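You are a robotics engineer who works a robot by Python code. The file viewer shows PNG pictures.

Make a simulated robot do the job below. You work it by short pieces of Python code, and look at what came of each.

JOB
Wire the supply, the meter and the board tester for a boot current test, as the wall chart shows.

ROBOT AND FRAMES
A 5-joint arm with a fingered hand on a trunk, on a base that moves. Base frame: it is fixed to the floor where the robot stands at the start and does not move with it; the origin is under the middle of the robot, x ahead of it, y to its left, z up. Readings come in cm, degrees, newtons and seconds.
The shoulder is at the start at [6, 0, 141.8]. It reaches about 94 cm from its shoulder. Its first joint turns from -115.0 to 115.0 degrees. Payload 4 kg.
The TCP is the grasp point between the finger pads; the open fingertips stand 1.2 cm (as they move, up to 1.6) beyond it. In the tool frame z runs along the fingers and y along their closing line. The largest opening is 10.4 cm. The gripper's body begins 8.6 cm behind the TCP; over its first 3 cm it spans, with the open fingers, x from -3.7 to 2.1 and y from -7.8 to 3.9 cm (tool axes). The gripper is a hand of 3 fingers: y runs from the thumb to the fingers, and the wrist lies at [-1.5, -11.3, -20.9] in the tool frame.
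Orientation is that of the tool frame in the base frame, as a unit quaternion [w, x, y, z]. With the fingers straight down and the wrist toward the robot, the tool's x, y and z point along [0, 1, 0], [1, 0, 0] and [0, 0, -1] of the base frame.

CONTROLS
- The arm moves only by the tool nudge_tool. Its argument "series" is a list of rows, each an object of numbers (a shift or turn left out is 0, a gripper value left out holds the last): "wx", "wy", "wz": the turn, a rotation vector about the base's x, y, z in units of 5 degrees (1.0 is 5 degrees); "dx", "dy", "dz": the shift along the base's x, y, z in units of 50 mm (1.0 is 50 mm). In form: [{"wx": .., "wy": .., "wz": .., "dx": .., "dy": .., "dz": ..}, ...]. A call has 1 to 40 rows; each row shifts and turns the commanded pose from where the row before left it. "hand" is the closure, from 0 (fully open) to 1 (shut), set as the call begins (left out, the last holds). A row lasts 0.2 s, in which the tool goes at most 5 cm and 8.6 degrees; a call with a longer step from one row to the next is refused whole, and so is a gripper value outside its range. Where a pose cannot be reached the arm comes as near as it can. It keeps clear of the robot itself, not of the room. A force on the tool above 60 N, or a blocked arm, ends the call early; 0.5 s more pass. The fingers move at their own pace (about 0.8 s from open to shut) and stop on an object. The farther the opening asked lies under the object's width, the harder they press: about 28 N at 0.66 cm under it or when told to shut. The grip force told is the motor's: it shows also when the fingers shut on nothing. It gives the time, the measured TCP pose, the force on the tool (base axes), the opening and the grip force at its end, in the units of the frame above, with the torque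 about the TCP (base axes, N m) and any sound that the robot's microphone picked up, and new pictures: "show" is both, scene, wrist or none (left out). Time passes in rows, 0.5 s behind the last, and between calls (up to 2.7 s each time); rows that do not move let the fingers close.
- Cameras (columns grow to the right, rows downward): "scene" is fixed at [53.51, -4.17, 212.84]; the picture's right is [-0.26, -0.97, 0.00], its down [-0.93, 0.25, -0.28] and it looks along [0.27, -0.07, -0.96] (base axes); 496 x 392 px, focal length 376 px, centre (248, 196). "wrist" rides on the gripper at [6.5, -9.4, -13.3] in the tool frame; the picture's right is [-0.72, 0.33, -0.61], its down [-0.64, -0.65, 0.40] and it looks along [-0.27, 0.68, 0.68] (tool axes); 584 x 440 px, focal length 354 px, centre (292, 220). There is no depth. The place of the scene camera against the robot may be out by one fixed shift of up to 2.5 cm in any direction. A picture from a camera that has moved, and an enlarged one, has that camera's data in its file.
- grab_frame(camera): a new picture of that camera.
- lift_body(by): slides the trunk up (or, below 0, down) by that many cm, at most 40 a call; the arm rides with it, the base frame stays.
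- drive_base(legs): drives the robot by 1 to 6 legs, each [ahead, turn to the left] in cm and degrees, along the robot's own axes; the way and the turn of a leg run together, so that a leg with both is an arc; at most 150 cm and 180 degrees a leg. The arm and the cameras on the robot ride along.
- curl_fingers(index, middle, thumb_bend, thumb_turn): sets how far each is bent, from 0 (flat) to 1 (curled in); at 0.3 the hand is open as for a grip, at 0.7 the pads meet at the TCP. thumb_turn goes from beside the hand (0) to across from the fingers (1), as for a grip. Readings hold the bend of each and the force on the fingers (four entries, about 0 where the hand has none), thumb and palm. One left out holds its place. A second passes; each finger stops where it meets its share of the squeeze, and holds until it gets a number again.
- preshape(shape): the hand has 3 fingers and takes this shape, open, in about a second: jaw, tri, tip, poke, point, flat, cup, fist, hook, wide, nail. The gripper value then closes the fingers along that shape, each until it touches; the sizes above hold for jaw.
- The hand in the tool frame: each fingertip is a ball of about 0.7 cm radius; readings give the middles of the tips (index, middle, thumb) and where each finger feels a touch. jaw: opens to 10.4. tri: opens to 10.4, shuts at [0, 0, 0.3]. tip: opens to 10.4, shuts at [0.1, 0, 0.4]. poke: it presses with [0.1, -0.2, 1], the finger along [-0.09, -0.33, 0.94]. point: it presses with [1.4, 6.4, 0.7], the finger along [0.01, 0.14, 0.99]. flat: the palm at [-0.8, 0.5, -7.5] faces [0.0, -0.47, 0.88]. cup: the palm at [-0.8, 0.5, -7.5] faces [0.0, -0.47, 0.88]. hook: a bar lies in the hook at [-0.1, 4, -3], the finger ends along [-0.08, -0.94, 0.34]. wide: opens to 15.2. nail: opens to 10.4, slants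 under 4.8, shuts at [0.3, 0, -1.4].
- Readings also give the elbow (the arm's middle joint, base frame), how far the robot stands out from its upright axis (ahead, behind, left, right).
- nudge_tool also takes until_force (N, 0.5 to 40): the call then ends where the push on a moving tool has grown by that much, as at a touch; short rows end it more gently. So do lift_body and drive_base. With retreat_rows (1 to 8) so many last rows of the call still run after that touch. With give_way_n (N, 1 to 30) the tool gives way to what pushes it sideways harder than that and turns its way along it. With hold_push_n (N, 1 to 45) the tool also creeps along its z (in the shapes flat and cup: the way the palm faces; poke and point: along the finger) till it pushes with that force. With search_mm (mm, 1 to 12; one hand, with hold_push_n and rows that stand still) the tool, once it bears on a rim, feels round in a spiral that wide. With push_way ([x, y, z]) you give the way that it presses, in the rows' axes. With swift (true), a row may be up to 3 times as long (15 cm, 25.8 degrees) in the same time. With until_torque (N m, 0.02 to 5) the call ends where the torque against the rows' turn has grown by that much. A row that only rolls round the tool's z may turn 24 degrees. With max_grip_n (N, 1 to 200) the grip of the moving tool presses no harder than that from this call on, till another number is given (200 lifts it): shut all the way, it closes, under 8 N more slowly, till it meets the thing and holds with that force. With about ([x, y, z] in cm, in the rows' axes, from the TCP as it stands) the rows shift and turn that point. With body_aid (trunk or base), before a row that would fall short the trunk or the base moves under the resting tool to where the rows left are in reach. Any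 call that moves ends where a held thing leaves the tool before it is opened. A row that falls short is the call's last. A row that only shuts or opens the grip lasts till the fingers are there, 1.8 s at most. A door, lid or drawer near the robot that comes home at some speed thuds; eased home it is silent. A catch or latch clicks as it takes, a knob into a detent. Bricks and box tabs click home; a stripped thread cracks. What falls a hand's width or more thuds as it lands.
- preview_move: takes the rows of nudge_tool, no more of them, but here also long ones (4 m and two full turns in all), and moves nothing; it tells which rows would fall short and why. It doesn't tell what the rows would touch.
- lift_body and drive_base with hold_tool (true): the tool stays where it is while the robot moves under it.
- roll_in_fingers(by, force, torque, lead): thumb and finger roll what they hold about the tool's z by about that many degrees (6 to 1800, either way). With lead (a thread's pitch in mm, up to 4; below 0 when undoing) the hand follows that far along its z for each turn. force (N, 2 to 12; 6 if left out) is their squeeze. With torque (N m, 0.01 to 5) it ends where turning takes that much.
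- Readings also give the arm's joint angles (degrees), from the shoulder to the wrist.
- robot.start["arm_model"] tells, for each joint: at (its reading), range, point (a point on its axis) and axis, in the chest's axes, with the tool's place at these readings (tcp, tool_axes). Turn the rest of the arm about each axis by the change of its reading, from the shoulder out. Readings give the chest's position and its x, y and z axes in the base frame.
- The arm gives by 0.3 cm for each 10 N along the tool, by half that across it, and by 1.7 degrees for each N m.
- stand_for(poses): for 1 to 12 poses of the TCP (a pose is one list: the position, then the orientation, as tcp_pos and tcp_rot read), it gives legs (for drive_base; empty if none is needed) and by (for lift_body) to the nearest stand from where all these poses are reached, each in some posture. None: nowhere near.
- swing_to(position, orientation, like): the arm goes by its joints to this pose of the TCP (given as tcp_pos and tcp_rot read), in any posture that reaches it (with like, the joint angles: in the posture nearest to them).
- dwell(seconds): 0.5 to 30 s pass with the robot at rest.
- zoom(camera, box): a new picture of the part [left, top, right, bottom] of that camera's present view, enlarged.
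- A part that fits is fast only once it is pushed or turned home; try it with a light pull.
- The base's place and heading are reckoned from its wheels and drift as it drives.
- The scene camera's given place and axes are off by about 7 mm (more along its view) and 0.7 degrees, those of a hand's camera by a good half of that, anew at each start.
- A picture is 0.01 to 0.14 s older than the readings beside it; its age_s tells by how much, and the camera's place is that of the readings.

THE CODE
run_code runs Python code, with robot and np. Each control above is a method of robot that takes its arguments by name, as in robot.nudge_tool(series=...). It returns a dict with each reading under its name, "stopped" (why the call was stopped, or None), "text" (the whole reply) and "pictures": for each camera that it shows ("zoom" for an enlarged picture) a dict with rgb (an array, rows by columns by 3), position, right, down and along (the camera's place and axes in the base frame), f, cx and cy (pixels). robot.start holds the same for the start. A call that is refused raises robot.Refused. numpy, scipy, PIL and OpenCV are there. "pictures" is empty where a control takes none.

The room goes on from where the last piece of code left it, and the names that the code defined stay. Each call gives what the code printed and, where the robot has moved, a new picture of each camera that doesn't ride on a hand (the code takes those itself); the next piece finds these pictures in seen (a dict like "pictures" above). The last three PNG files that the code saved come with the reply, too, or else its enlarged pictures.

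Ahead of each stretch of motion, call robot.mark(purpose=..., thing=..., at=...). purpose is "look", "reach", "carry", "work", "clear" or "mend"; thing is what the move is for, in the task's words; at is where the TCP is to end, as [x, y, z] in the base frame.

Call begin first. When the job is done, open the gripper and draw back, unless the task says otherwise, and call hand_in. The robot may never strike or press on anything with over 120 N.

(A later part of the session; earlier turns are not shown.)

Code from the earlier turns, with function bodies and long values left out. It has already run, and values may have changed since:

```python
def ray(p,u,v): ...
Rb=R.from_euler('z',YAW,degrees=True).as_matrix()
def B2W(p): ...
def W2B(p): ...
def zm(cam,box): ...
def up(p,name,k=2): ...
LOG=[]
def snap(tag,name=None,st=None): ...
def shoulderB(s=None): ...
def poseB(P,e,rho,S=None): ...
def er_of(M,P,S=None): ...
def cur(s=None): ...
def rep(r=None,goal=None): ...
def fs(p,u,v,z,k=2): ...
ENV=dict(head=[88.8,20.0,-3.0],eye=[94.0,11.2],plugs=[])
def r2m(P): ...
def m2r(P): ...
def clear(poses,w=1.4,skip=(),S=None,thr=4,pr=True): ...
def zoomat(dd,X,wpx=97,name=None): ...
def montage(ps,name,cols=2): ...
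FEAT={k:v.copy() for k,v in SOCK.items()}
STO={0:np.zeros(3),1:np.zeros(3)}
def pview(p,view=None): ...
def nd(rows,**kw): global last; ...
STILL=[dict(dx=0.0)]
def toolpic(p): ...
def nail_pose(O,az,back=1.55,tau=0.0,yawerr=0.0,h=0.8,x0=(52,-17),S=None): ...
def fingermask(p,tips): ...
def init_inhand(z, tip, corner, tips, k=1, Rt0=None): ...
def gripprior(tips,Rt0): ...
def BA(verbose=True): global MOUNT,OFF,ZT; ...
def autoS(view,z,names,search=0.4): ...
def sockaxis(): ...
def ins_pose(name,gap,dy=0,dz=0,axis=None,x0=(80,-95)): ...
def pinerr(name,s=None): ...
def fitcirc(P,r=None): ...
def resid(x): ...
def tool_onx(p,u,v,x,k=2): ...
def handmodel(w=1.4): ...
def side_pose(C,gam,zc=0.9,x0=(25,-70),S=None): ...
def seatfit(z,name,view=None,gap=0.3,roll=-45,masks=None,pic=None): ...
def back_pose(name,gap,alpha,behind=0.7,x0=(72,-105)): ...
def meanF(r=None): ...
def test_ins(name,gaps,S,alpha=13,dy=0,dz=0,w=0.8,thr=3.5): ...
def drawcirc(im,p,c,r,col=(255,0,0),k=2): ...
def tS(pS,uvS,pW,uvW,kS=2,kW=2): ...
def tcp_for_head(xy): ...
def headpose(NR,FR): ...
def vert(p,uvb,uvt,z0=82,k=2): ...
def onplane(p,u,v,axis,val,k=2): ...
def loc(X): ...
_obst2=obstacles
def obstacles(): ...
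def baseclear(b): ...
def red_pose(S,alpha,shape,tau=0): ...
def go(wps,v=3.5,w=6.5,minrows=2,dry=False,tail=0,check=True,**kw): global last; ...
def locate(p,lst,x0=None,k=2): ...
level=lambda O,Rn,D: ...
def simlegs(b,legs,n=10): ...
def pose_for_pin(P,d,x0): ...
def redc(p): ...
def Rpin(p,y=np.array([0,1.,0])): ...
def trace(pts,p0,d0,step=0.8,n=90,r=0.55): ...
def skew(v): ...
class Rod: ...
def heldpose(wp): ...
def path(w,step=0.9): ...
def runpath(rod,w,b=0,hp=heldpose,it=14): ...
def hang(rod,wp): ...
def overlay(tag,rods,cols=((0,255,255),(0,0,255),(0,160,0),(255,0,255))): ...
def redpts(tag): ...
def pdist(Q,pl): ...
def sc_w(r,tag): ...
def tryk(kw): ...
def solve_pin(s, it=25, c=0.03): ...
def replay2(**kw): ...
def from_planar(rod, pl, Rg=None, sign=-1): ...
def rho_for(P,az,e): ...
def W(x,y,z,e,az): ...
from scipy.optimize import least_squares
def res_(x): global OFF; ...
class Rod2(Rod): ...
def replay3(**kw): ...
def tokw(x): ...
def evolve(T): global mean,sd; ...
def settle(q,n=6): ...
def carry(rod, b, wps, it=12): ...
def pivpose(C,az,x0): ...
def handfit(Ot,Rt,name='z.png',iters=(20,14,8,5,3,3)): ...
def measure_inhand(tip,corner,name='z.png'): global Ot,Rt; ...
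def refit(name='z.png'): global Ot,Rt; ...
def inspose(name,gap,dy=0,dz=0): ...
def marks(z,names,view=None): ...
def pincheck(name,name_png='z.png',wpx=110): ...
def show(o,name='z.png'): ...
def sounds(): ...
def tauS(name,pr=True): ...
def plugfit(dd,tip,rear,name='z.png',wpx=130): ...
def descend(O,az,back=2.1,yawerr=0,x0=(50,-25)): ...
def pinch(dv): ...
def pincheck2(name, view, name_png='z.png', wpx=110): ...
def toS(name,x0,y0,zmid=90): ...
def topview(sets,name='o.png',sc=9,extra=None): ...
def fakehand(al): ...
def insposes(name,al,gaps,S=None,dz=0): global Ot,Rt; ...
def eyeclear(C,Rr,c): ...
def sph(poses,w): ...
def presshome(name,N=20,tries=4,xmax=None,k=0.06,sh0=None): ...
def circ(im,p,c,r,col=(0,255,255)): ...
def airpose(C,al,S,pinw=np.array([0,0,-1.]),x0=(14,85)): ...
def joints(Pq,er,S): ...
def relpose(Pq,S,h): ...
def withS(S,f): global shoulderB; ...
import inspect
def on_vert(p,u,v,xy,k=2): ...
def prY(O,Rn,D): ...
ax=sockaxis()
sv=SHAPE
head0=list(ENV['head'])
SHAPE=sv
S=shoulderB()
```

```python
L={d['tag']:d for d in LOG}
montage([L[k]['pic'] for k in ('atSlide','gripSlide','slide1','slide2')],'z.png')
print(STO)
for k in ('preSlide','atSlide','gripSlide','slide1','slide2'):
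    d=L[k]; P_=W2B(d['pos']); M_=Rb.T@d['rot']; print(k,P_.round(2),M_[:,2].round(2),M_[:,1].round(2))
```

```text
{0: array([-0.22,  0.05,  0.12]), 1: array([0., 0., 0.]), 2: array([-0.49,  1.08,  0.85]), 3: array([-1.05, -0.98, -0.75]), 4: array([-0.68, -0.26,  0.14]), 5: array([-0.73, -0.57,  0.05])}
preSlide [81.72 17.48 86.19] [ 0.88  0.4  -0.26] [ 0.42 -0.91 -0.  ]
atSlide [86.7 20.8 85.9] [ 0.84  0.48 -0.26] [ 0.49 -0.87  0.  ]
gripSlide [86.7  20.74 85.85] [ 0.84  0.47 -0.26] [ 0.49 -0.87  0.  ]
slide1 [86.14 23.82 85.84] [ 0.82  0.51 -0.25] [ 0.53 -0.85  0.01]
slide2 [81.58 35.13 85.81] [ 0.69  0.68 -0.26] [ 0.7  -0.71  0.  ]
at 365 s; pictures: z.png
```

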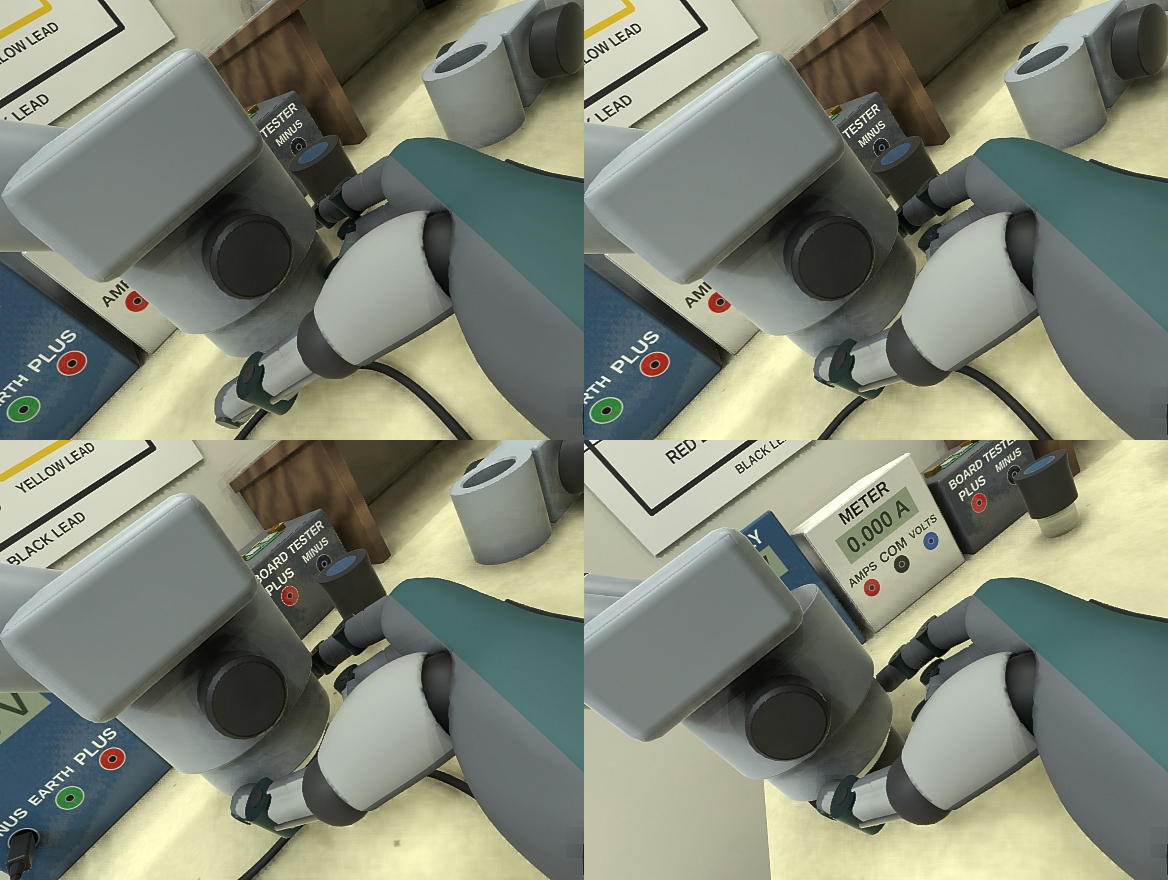

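```python
P,M=cur(); e0,r0=er_of(M,P); print(M.round(2))
Wr=[(*(P-M[:,2]*3.0-ax*0.3),e0,r0),(93,11.5,93.5,66,-108),(86,18,95,45,-95)]
ps=go(Wr,dry=True); clear(ps,2.3,thr=3)
print('eye',ENV['eye'])
SHAPE='jaw'
for gam in (10,13):
  for zg_ in (85.6,86.0):
    for zc in (0.2,-0.3):
      for hp in (head0,[87.8,28.4,-6.0]):
        ENV['head']=hp; c=m2r([hp[0],hp[1],zg_])
        Pq,er,Mq,hz=side_pose(c,gam,zc,S=S)
        print(gam,zg_,zc,hp[:2],np.round(er),{k:v[:2] for k,v in clear([(Pq,Mq)],10.4,S=S,thr=2.2,pr=False).items()},joints(Pq,er,S))
ENV['head']=head0; SHAPE='nail'
```

```text
[[ 0.95 -0.05  0.32]
 [-0.24 -0.75  0.62]
 [ 0.21 -0.66 -0.72]]
10 every row is in reach
clear {'table': (2.5, 'index', 0), 'meter': (2.4, 'thumb', 0), 'tester': (1.3, 'thumb', 0), 'plug12.4': (0.2, 'thumb', 0)} n 10
eye [np.float64(91.18297807836579), np.float64(14.712526287568526)]
10 85.6 0.2 [84.13, 35.89] [  8. -84.] {'table': (0.5, 'wrist'), 'head': (0.5, 'index'), 'foot': (1.1, 'middle'), 'knob': (1.9, 'thumb'), 'lowcyl': (0.2, 'index')} r 43.5 D 60.0 q2 96 fore -73 q6 -65
10 85.6 0.2 [87.8, 28.4] [  8. -84.] {'table': (0.5, 'wrist'), 'head': (0.5, 'index'), 'foot': (1.1, 'middle'), 'knob': (1.9, 'thumb'), 'lowcyl': (0.2, 'index')} r 42.5 D 59.3 q2 95 fore -75 q6 -67
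10 85.6 -0.3 [84.13, 35.89] [  8. -84.] {'table': (0.5, 'wrist'), 'head': (0.3, 'index'), 'foot': (0.9, 'middle'), 'knob': (1.7, 'thumb'), 'lowcyl': (-0.0, 'index')} r 43.9 D 60.3 q2 96 fore -73 q6 -65
10 85.6 -0.3 [87.8, 28.4] [  8. -84.] {'table': (0.5, 'wrist'), 'head': (0.3, 'index'), 'foot': (0.9, 'middle'), 'knob': (1.7, 'thumb'), 'lowcyl': (-0.0, 'index')} r 43.0 D 59.6 q2 96 fore -74 q6 -66
10 86.0 0.2 [84.13, 35.89] [  8. -84.] {'table': (0.9, 'wrist'), 'head': (0.2, 'index'), 'foot': (1.1, 'middle'), 'knob': (1.5, 'thumb'), 'lowcyl': (0.2, 'index')} r 43.5 D 59.7 q2 95 fore -74 q6 -66
10 86.0 0.2 [87.8, 28.4] [  8. -84.] {'table': (0.9, 'wrist'), 'head': (0.2, 'index'), 'foot': (1.1, 'middle'), 'knob': (1.5, 'thumb'), 'lowcyl': (0.2, 'index')} r 42.5 D 59.0 q2 95 fore -75 q6 -67
10 86.0 -0.3 [84.13, 35.89] [  8. -84.] {'table': (0.9, 'wrist'), 'head': (-0.0, 'index'), 'foot': (0.9, 'middle'), 'knob': (1.3, 'thumb'), 'lowcyl': (-0.0, 'index')} r 43.9 D 60.0 q2 95 fore -73 q6 -65
10 86.0 -0.3 [87.8, 28.4] [  8. -84.] {'table': (0.9, 'wrist'), 'head': (-0.0, 'index'), 'foot': (0.9, 'middle'), 'knob': (1.3, 'thumb'), 'lowcyl': (-0.0, 'index')} r 43.0 D 59.3 q2 95 fore -75 q6 -67
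13 85.6 0.2 [84.13, 35.89] [ 10. -82.] {'table': (1.4, 'wrist'), 'head': (0.3, 'index'), 'foot': (1.1, 'middle'), 'knob': (1.7, 'thumb'), 'lowcyl': (0.2, 'index')} r 43.6 D 59.3 q2 94 fore -74 q6 -63
13 85.6 0.2 [87.8, 28.4] [ 10. -82.] {'table': (1.4, 'wrist'), 'head': (0.3, 'index'), 'foot': (1.1, 'middle'), 'knob': (1.7, 'thumb'), 'lowcyl': (0.2, 'index')} r 42.7 D 58.6 q2 93 fore -75 q6 -65
13 85.6 -0.3 [84.13, 35.89] [ 10. -82.] {'table': (1.4, 'wrist'), 'head': (0.1, 'index'), 'foot': (0.9, 'middle'), 'knob': (1.6, 'thumb'), 'lowcyl': (-0.0, 'index')} r 44.0 D 59.6 q2 94 fore -73 q6 -62
13 85.6 -0.3 [87.8, 28.4] [ 10. -82.] {'table': (1.4, 'wrist'), 'head': (0.1, 'index'), 'foot': (0.9, 'middle'), 'knob': (1.6, 'thumb'), 'lowcyl': (-0.0, 'index')} r 43.1 D 58.9 q2 94 fore -75 q6 -64
13 86.0 0.2 [84.13, 35.89] [ 10. -82.] {'table': (1.8, 'wrist'), 'head': (0.0, 'index'), 'foot': (1.1, 'middle'), 'knob': (1.3, 'thumb'), 'lowcyl': (0.2, 'index')} r 43.6 D 59.0 q2 93 fore -74 q6 -63
13 86.0 0.2 [87.8, 28.4] [ 10. -82.] {'table': (1.8, 'wrist'), 'head': (0.0, 'index'), 'foot': (1.1, 'middle'), 'knob': (1.3, 'thumb'), 'lowcyl': (0.2, 'index')} r 42.7 D 58.3 q2 93 fore -75 q6 -65
13 86.0 -0.3 [84.13, 35.89] [ 10. -82.] {'table': (1.8, 'wrist'), 'head': (-0.2, 'index'), 'foot': (0.9, 'middle'), 'knob': (1.2, 'thumb'), 'lowcyl': (-0.0, 'index')} r 44.0 D 59.3 q2 93 fore -73 q6 -63
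13 86.0 -0.3 [87.8, 28.4] [ 10. -82.] {'table': (1.8, 'wrist'), 'head': (-0.2, 'index'), 'foot': (0.9, 'middle'), 'knob': (1.2, 'thumb'), 'lowcyl': (-0.0, 'index')} r 43.1 D 58.6 q2 93 fore -75 q6 -64
at 365 s; pictures: scene
```

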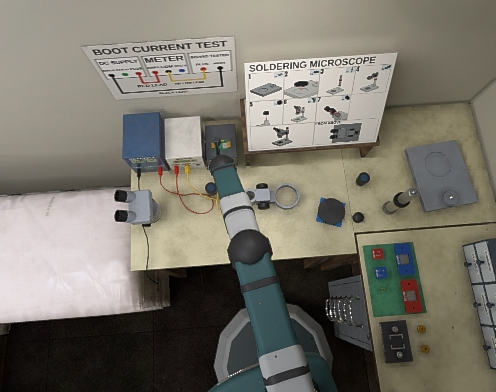

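```python
Wr=[(*(P-M[:,2]*3.0-ax*0.3),e0,r0),(92.5,11.3,93.5,65,-108),(82,18,93.5,35,-91)]
robot.mark(purpose='clear',thing='yellow lead plug in board tester PLUS',at=list(B2W(np.array(Wr[-1][:3]))))
nd(STILL,hand=0.78)
ps=go(Wr,dry=True); clear(ps,2.3,thr=4); SHAPE='jaw'; clear(ps[-1:],10.4,thr=6); SHAPE='nail'
go(Wr,v=2.6,tail=0)
dE=snap('tp4','w.png'); zs=zm('scene',[110,140,250,280]); up(zs,'z.png')
```

```text
t 366.9 stop None P [98.23 12.71 84.82] er [  76.6 -115.7] F [ 0.63 -1.2   0.7 ] T [-0.02 -0.01  0.  ] w 2.38 g 0.0 q [2.8, 85.3, 0.0, 46.9, 0.0, 34.4, 115.8] Sz 129.0
    mean force: [-0.27, -0.57, 0.06] | finger forces: [0.0, 0.8, 0.0, 0.0, 0.0, 0.0] | touch: [-, [-1.07, 0.03, -2.36], -] | joints allow a turn about the tool's z of: [0.0, 0.0]
12 every row is in reach
clear {'table': (2.5, 'index', 0), 'meter': (2.4, 'thumb', 0), 'tester': (1.3, 'thumb', 0), 'shelf': (3.3, 'body', 1), 'legL': (3.8, 'index', 0), 'eye': (3.8, 'middle', 0), 'plug12.4': (0.2, 'thumb', 0)} n 12
clear {'eye': (3.0, 'middle', 0)} n 1
t 369.9 stop None P [82.04 18.27 93.51] er [ 35.2 -91. ] F [-0.79 -0.15  0.3 ] T [ 0.02 -0.01 -0.03] w 2.32 g 0.0 q [-4.9, 63.2, 0.0, 114.3, 0.0, -52.2, 91.0] Sz 129.0
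   err [0.04 0.27 0.01] [-0.1   0.15  0.15]
    finger forces: [0.0, 0.1, 0.0, 0.1, 0.0, 0.1] | joints allow a turn about the tool's z of: [10.0, 0.0]
at 370 s; pictures: scene, w.png, z.png
```

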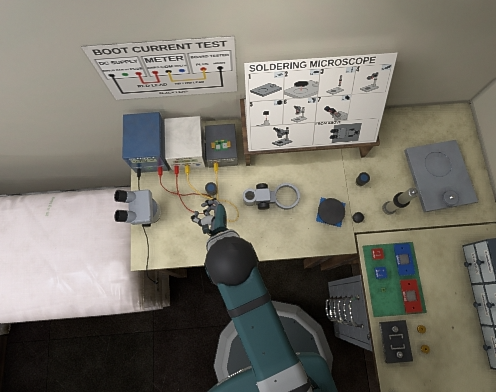

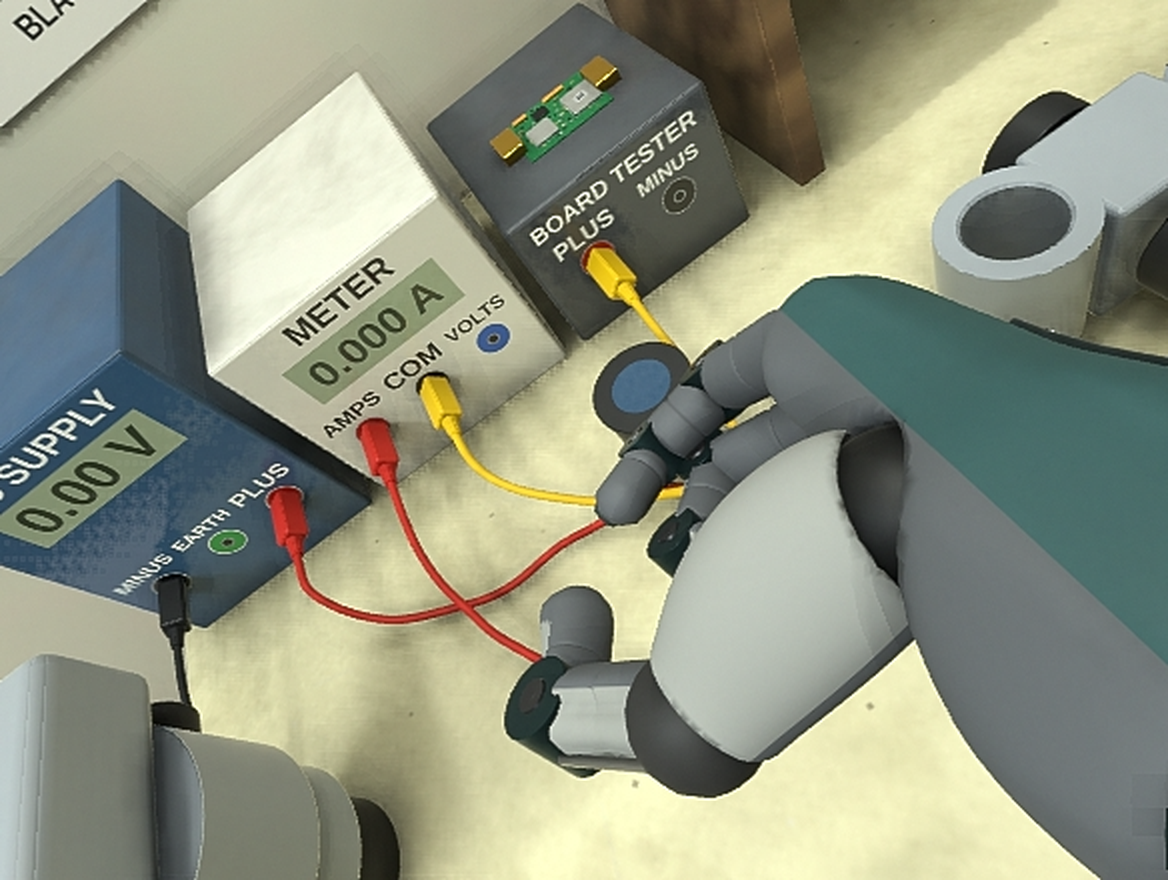

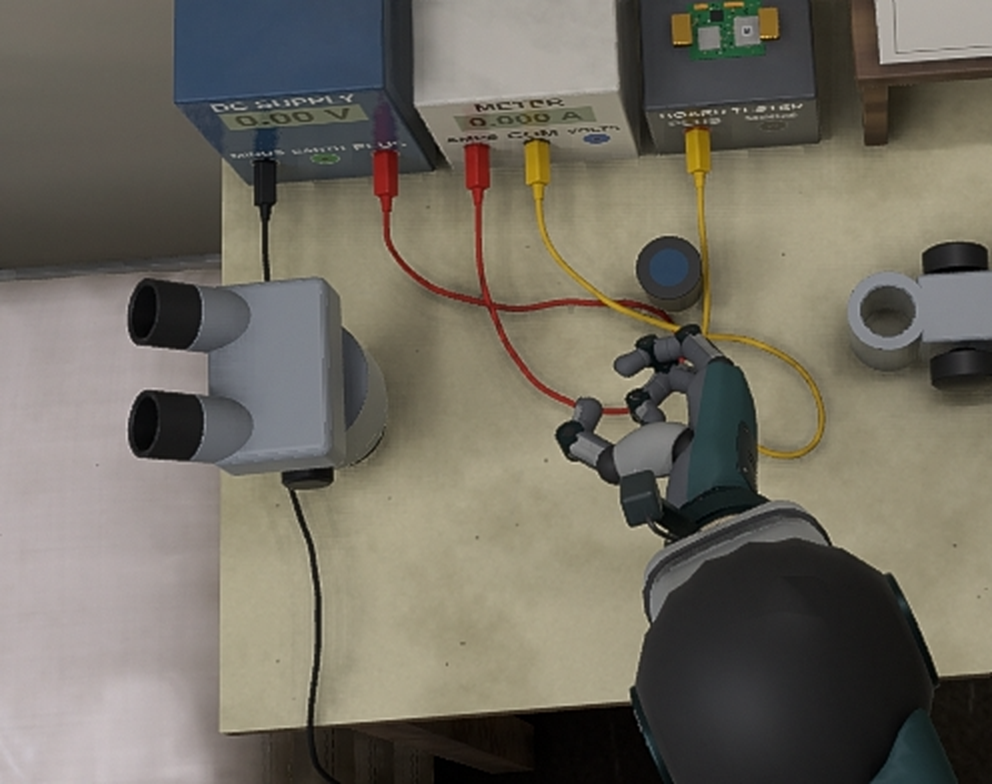

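```python
zq=zoomat(dE,m2r(FEAT['TM'])+[0,1,0],wpx=130); autoS('tp4',zq,['TM'],search=0.3)
zq2=zoomat(dE,m2r(FEAT['VOLTS']),wpx=110); autoS('tp4',zq2,['VOLTS'],search=0.3)
zq3=zoomat(dE,m2r(FEAT['EARTH']),wpx=110); autoS('tp4',zq3,['EARTH'],search=0.3)
BA(); ax=sockaxis(); lat=np.cross([0,0,1],ax); AXW=list(Rb@ax)
zt=zoomat(dE,m2r(FEAT['TP'])-ax*1.5,wpx=97)
o=seatfit(zt,'TP','tp4',0.05,50); show(o,'z.png')
zh=zm('scene',[120,180,175,235]); up(zh,'h.png')
```

```text
tp4 TM [340.53 204.25] 747 [ 0.01 -0.16]
tp4 VOLTS [311.92 227.46] 565 [ 0.04 -0.13]
tp4 EARTH [323.41 220.42] 824 [ 0.08 -0.08]
rms 0.31 bad []
mount [ 0.25 -0.3  -0.33  0.37  0.13  0.16] sd [0.04 0.04 0.04 0.05 0.06 0.08]
stand [-0.76 -0.55 -0.06]
{'AMPS': [99.82, 25.87, 86.13], 'COM': [99.83, 22.08, 86.12], 'EARTH': [99.82, 35.47, 86.12], 'MINUS': [99.81, 39.26, 86.12], 'PLUS': [99.84, 31.67, 86.12], 'TM': [99.9, 7.06, 86.12], 'TP': [99.9, 11.87, 86.12], 'VOLTS': [99.85, 18.28, 86.13]} table z 81.96
max view noise [0.06 0.08 0.04 0.11 0.15 0.11]
fit n 105 med 0.38 inl 0.76 sd [0.03 0.01 0.01 1.1  0.41 0.47]
TP gap 0.05 O [99.85 11.88 86.12] ypr [-0.08 -1.26 40.49]
at 370 s; pictures: z.png, h.png
```

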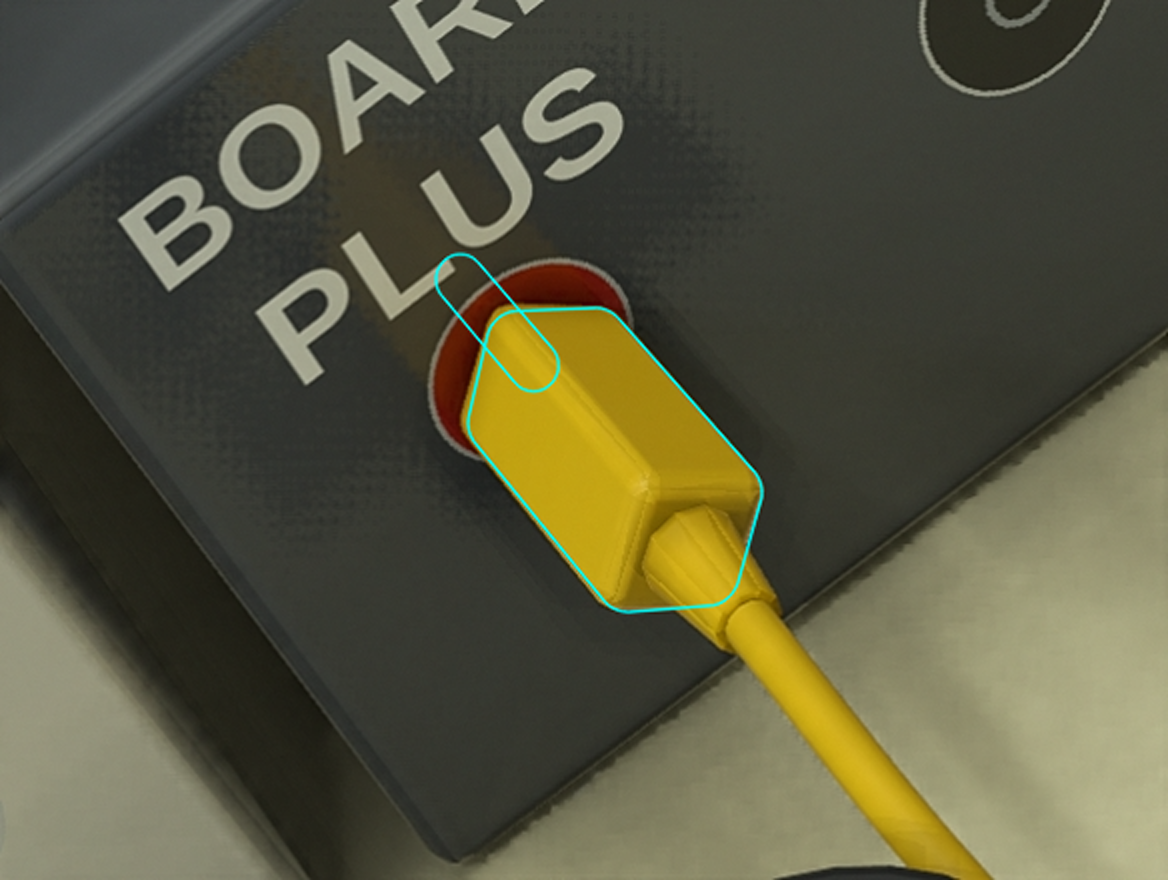

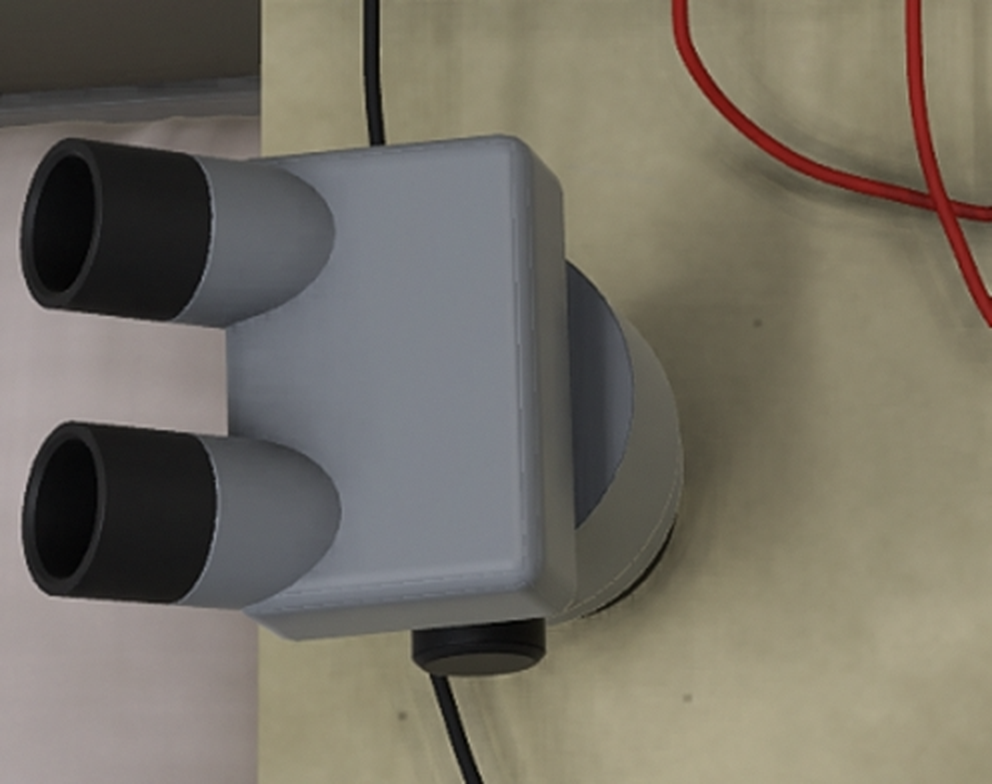

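```python
print(headpose(fs(zh,527,580,96.5),fs(zh,512,143,96.5)), ENV['head'])
SHAPE='jaw'
c=m2r([84.13,35.89,85.75]); Pg,erg,Mg,hz=side_pose(c,14,0.0,S=S); print(c,Pg,erg,hz)
pre=Pg-hz*5.2+np.array([0,0,0.6])
Wh=[(80.3,23.5,90.5,20,-85),(*pre,*erg)]
ps=go(Wh,dry=True); clear(ps,10.4,thr=4)
ps=go(Wh+[(*(Pg-hz*2.5),*erg),(*Pg,*erg)],v=1.2,dry=True); clear(ps,10.4,thr=3)
for P_,M_ in ps[-8:]: print(P_.round(1),{k:v[:2] for k,v in clear([(P_,M_)],10.4,thr=1.5,pr=False).items()})
SHAPE='nail'
```

```text
[np.float64(84.08), np.float64(36.18), np.float64(1.6)] [84.13, 35.89, 1.0]
[83.38 35.35 85.75] [83.38 35.34 85.74] [ 11.14 -81.47] [ 0.33  0.95 -0.  ]
8 every row is in reach
clear {'table': (2.4, 'wrist', 7), 'eye': (3.0, 'middle', 0), 'head': (2.9, 'index', 7), 'foot': (3.9, 'thumb', 7), 'knob': (2.9, 'thumb', 7), 'lowcyl': (3.0, 'thumb', 7)} n 8
19 every row is in reach
clear {'table': (1.8, 'wrist', 18), 'head': (0.1, 'index', 18), 'foot': (1.1, 'middle', 18), 'knob': (1.4, 'thumb', 18), 'lowcyl': (0.1, 'index', 18)} n 19
[81.3 28.9 87. ] {}
[81.5 29.9 86.5] {}
[81.8 31.  86.2] {}
[82.2 32.  85.9] {}
[82.6 33.1 85.7] {'head': (1.2, 'index'), 'lowcyl': (1.3, 'index')}
[83.  34.2 85.7] {'head': (0.6, 'index'), 'lowcyl': (0.6, 'index')}
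[83.3 35.  85.7] {'head': (0.2, 'index'), 'foot': (1.2, 'middle'), 'lowcyl': (0.2, 'index')}
[83.4 35.3 85.7] {'head': (0.1, 'index'), 'foot': (1.1, 'middle'), 'knob': (1.4, 'thumb'), 'lowcyl': (0.1, 'index')}
at 370 s; pictures: scene
```

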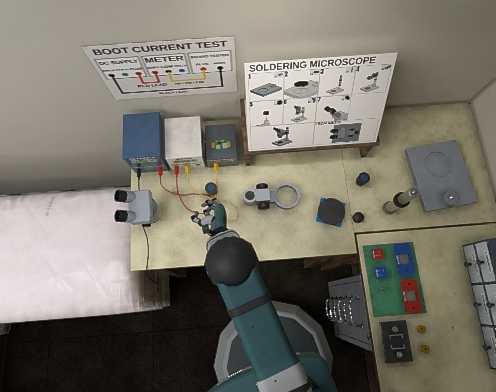

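```python
ENV['head']=[84.1,36.03,1.3]; head0=list(ENV['head'])
c=m2r([84.1,36.03,85.75]); Pg,erg,Mg,hz=side_pose(c,14,0.0,S=S); pre=Pg-hz*5.2+np.array([0,0,0.6])
robot.mark(purpose='reach',thing='microscope head (to slide it back to its place)',at=list(B2W(Pg)))
last=robot.preshape(shape='jaw'); SHAPE='jaw'; rep()
go([(80.3,23.5,90.5,20,-85),(*pre,*erg)],v=2.4,hand=0.0,tail=0)
dF_=snap('hb1'); p_=pview(dF_['pic']); im=np.ascontiguousarray(dF_['pic']['rgb']).copy()
for z_,r_ in ((82,2.95),(85.2,3.75),(88.2,3.75),(88.2,4.3)): circ(im,p_,[c[0],c[1],z_],r_)
show(im,'w.png'); print(last['fingertips'])
```

```text
t 370.9 stop None P [82.05 18.3  93.53] er [ 35.2 -91.1] F [-0.91 -0.58 -0.3 ] T [ 0.01 -0.01 -0.01] w 10.21 g 0.2 q [-4.9, 63.1, 0.0, 114.2, 0.0, -52.1, 91.0] Sz 129.0
    finger forces: [0.1, 0.1, 0.0, 0.1, 0.1, 0.0]
t 373.1 stop None P [81.77 30.7  86.46] er [ 10.9 -81.4] F [ 0.45 -0.22  0.9 ] T [-0.02 -0.02  0.02] w 9.91 g 0.1 q [-15.5, 90.3, 0.0, 86.1, 0.0, -75.4, 81.4] Sz 129.0
   err [0.11 0.14 0.12] [-0.02 -0.24 -0.05]
    finger forces: [0.0, 0.1, 0.0, 0.1, 0.0, 0.1] | joints allow a turn about the tool's z of: [20.0, 0.0]
[[0.61, 5.86, 0.29], [-1.06, 5.89, 0.38], [0.02, -5.87, 0.21]]
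at 373 s; pictures: scene, w.png
```

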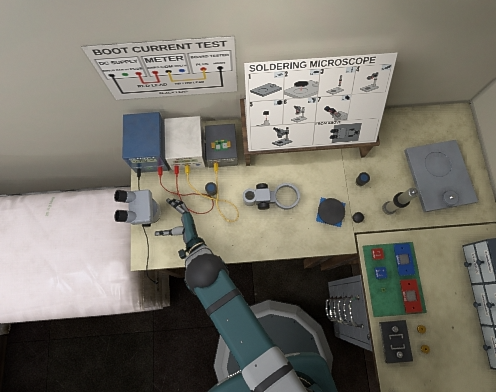

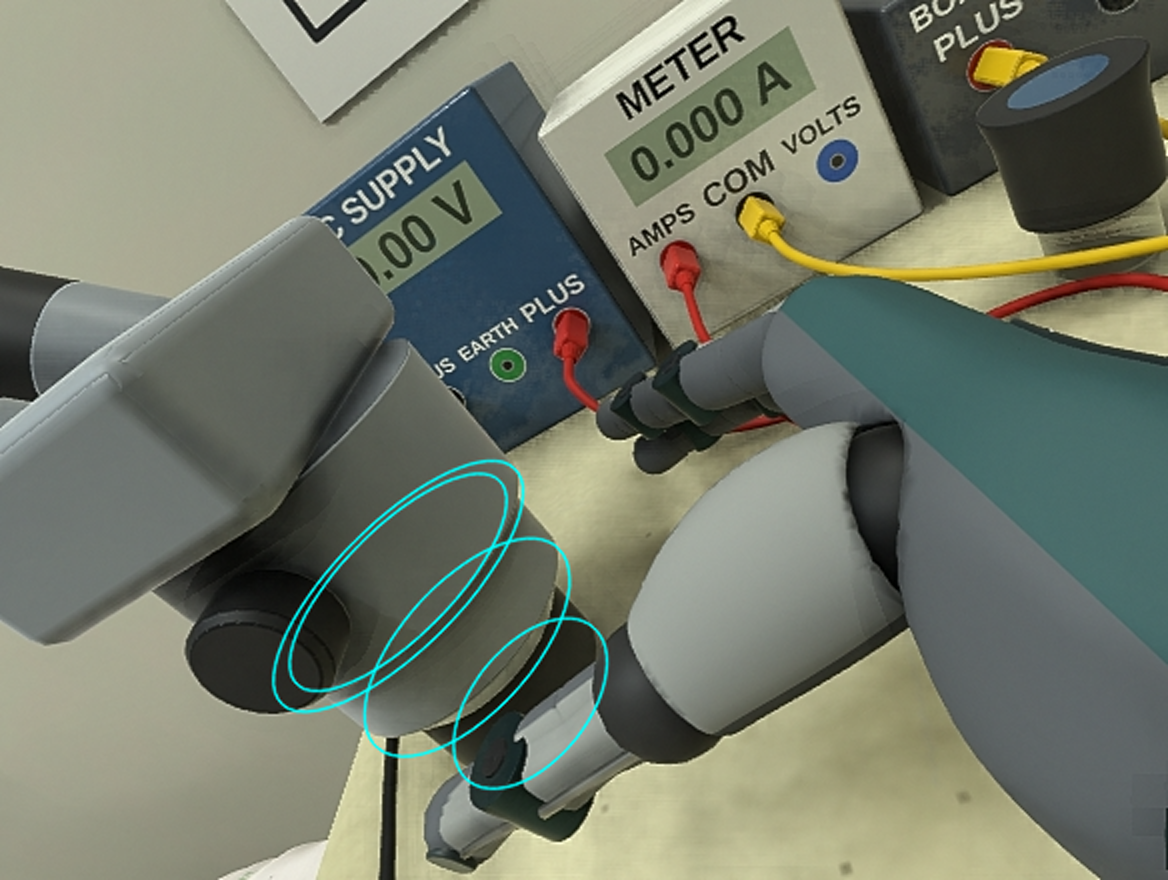

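```python
zq=zm('wrist',[130,210,370,400]); dF_['zooms'].append(zq); p_=pview(zq)
im=np.ascontiguousarray(np.clip(zq['rgb'].astype(float)*1.7,0,255).astype(np.uint8)); show(im.copy(),'z0.png')
for z_,r_ in ((85.6,3.7),(88.6,4.25)): circ(im,p_,[c[0],c[1],z_],r_)
show(im,'z.png')
```

```text
at 373 s; pictures: z0.png, z.png
```

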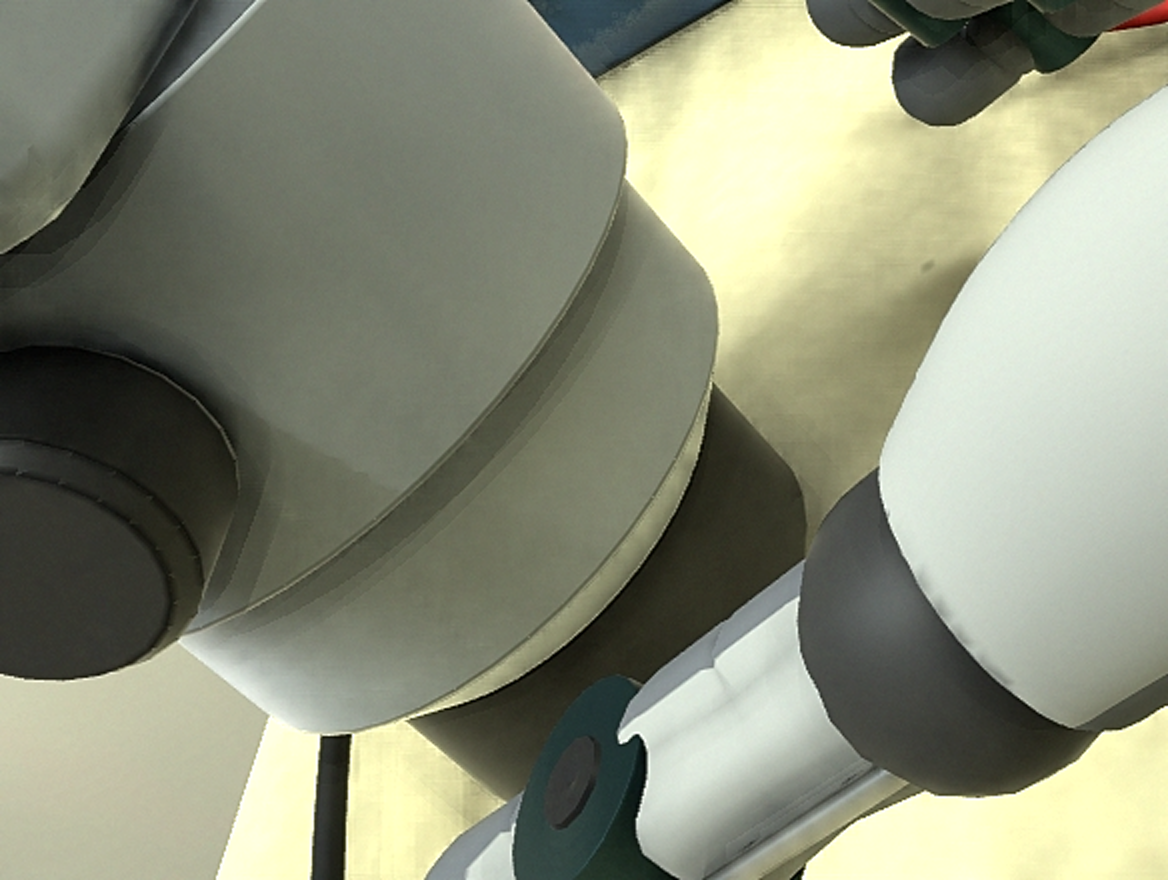

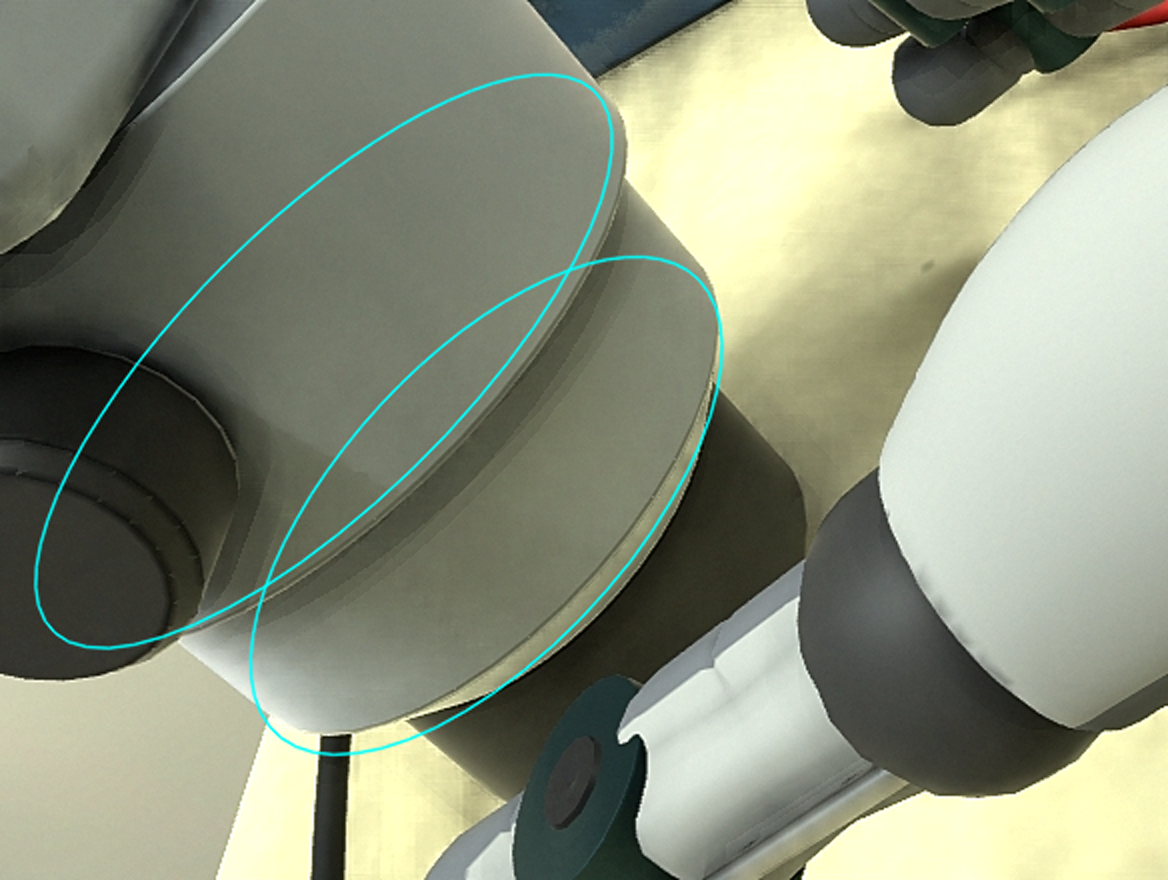

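```python
E1=[(717,330),(700,410),(655,498),(590,578),(500,657),(410,712),(330,733)]
E2=[(626,160),(600,235),(540,335),(460,436),(370,524),(270,596),(200,628)]
E3=[(797,478),(805,520)]
SIL1=[(640,196),(690,255),(200,655),(270,712)]; SIL2=[(540,15),(600,80)]; SIL3=[(730,400),(780,458),(430,735),(490,787)]
def rr(u,v):
    o,d=ray(p_,u/2,v/2); return W2B(o),W2B(d)
def res(x):
    cx,cy,z1,r1,z2,r2,r3=x; out=[]
    for E,z_,r_ in ((E1,z1,r1),(E2,z2,r2),(E3,81.96,r3)):
        for u,v in E:
            o,d=rr(u,v); X=o+d*(z_-o[2])/d[2]; out.append((np.hypot(X[0]-cx,X[1]-cy)-r_)/0.05)
    for E,r_ in ((SIL1,r1),(SIL2,r2),(SIL3,r3)):
        for u,v in E:
            o,d=rr(u,v); n=np.array([-d[1],d[0]])/np.hypot(d[0],d[1]); out.append((abs((np.array([cx,cy])-o[:2])@n)-r_)/0.03)
    return np.r_[out,(cx-c[0])/0.3,(cy-c[1])/0.3]
s_=least_squares(res,[c[0],c[1],85.6,3.7,88.3,4.25,2.95]); print(s_.x,np.abs(s_.fun).max(), c)
```

```text
[83.95 35.79 85.48  3.82 88.18  4.38  2.9 ] 1.9852482027962992 [83.35 35.49 85.75]
at 373 s; pictures: none, as the robot has not moved
```

```python
c=np.array([83.55,35.6,85.95]); Pg,erg,Mg,hz=side_pose(c,13,0.0,S=S)
ENV['head']=[*r2m(c)[:2],1.3]
go([(*(Pg-hz*2.6),*erg),(*Pg,*erg)],v=0.7,until_force=2.2)
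dG=snap('hb2','w.png')
```

```text
t 376.0 stop None P [83.48 35.4  86.  ] er [ 10.5 -82.1] F [ 0.93 -0.64 -1.  ] T [-0.01  0.01  0.  ] w 9.91 g 0.0 q [-18.3, 93.4, 0.0, 75.8, 0.0, -68.7, 82.1] Sz 129.0
   err [-0.06 -0.19  0.07] [-0.06  0.1  -0.19]
    finger forces: [0.0, 0.0, 0.1, 0.1, 0.0, 0.0] | joints allow a turn about the tool's z of: [20.0, 0.0]
at 376 s; pictures: scene, w.png
```

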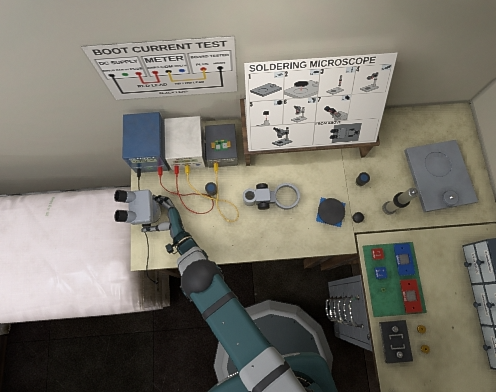

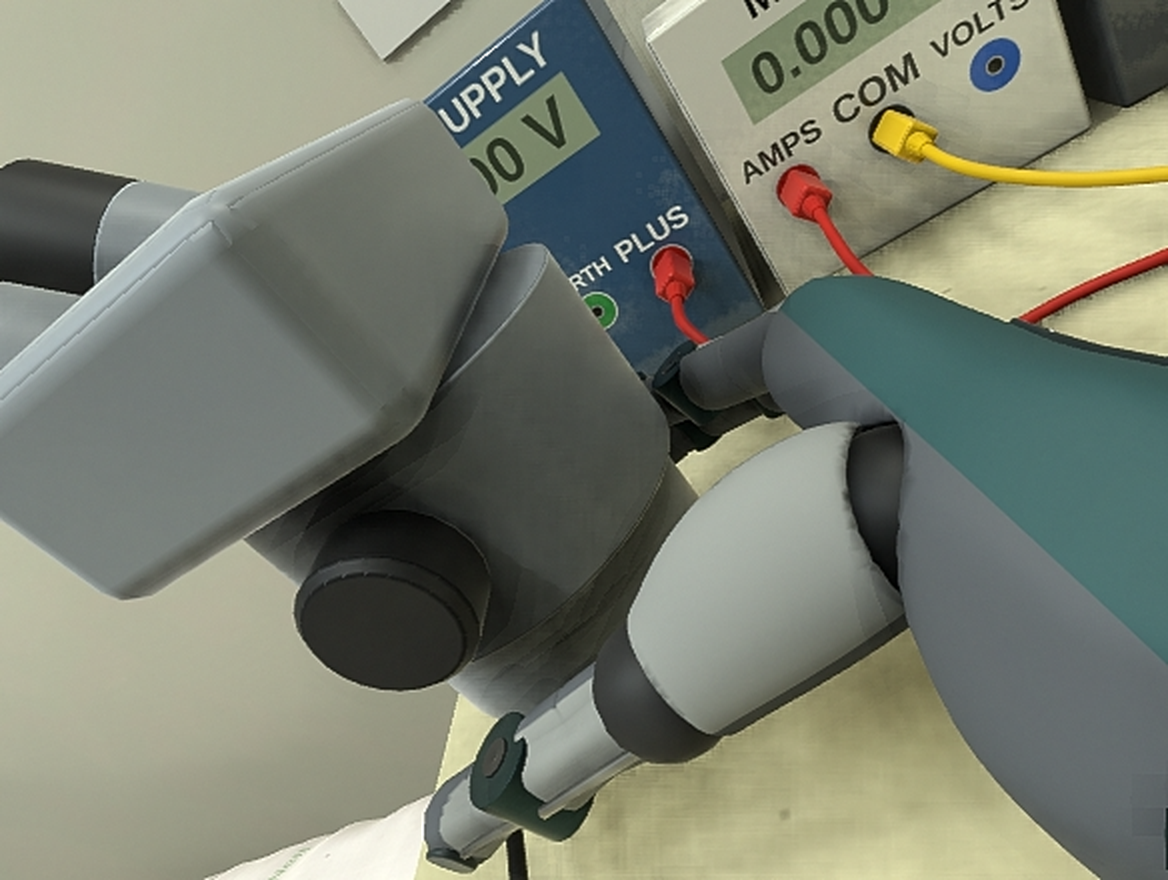

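```python
nd(STILL*2,hand=0.42,max_grip_n=10); print(last['fingertips'],last['bend'])
dG=snap('hb3','w.png')
```

```text
t 377.4 stop None P [83.42 35.52 85.97] er [ 10.5 -82.2] F [-2.52  2.07  0.  ] T [0.04 0.07 0.07] w 7.13 g 10.5 q [-18.3, 93.4, 0.0, 75.9, 0.0, -68.7, 82.2] Sz 129.07
    mean force: [-1.23, 0.75, 0.17] | finger forces: [6.2, 0.0, 0.0, 0.0, 8.9, 0.0] | touch: [[0.6, 3.91, 0.35], -, [-0.07, -3.64, 0.33]] | joints allow a turn about the tool's z of: [20.0, 0.0]
[[0.63, 4.39, 0.39], [-1.1, 4.19, 0.39], [-0.04, -4.09, 0.27]] [0.41, 0.43, 0.44, 0.99]
at 377 s; pictures: scene, w.png
```

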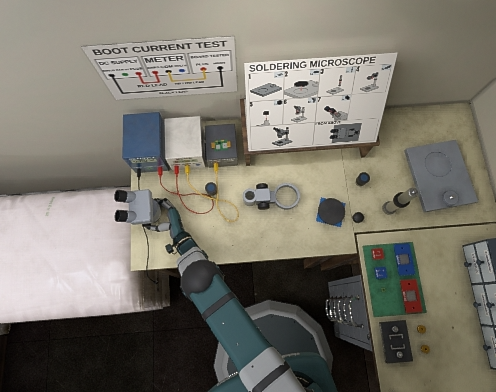

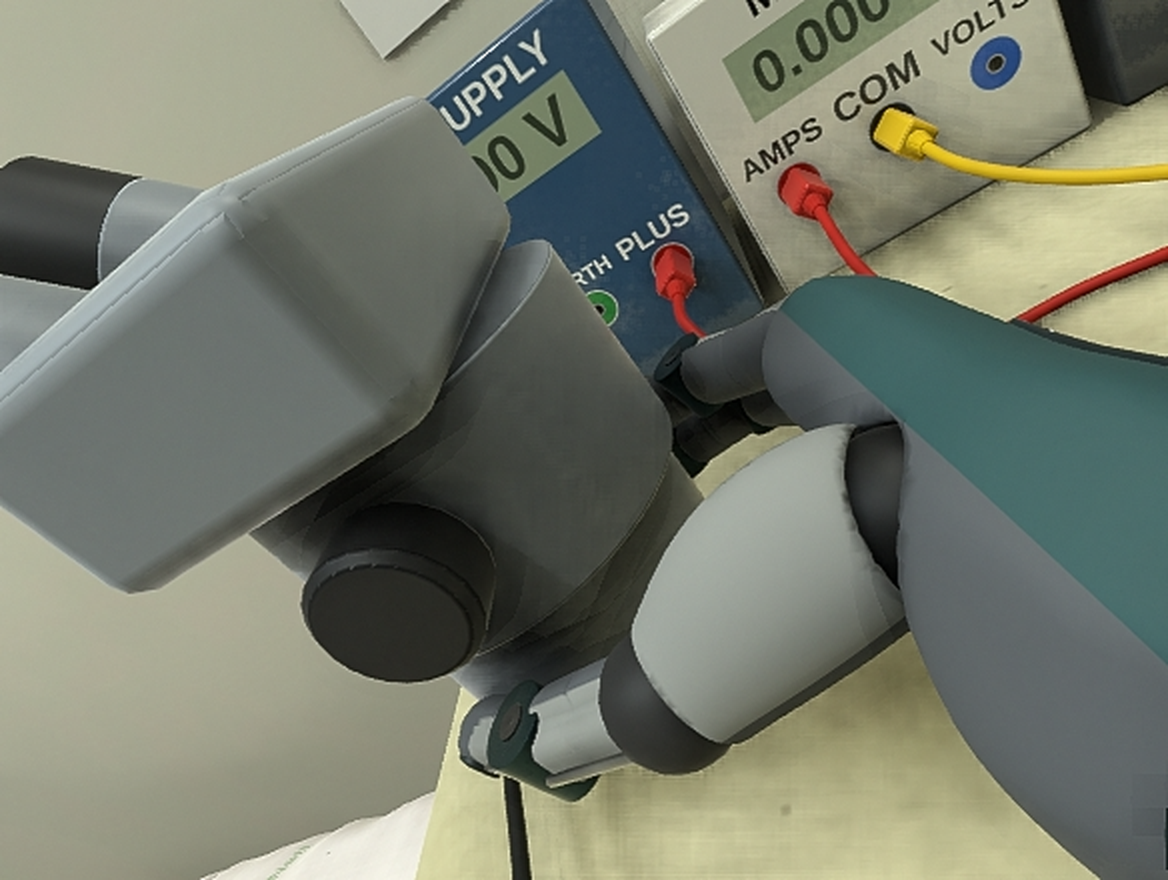

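```python
P,M=cur(); e0,r0=er_of(M,P); off=np.array([0,0.13,0.34]); c0=P+M@off; print('head now (map)',r2m(c0))
tgt=m2r([88.1,28.7,c0[2]]); Pe=tgt-M@off
for _ in range(3): Pe=tgt-poseB(Pe,e0,r0)@off
ps=go([(*Pe,e0,r0)],v=0.75,dry=True); clear(ps,7.5,skip=('head','knob','lowcyl','foot'),thr=4)
robot.mark(purpose='carry',thing='microscope head (sliding it back to its place)',at=list(B2W(Pe)))
go([(*Pe,e0,r0)],v=0.75,hand=0.42,max_grip_n=14); print(last['fingertips'])
dG=snap('hb4','w.png'); zs=zm('scene',[110,140,250,280]); up(zs,'z.png')
```

```text
head now (map) [84.4  36.33 85.89]
14 every row is in reach
clear {'table': (1.8, 'wrist', 13), 'eye': (3.2, 'body', 13), 'plug26.4': (3.7, 'index', 13)} n 14
t 380.4 stop None P [87.24 28.02 85.9 ] er [ 10.7 -82.2] F [-1.33  3.82 -0.3 ] T [0.02 0.04 0.07] w 6.72 g 14.1 q [-11.2, 92.9, 0.0, 77.9, 0.0, -70.3, 82.2] Sz 129.07
   err [ 0.15  0.1  -0.07] [-0.05  0.2   0.01]
    finger forces: [10.0, 1.9, 0.0, 0.1, 14.5, 0.0] | touch: [[0.68, 4.03, 0.42], [-0.79, 3.6, 0.3], [0.0, -3.48, 0.16]] | joints allow a turn about the tool's z of: [20.0, 0.0]
[[0.63, 4.39, 0.39], [-1.07, 4.0, 0.38], [0.0, -4.0, 0.31]]
at 380 s; pictures: scene, w.png, z.png
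```

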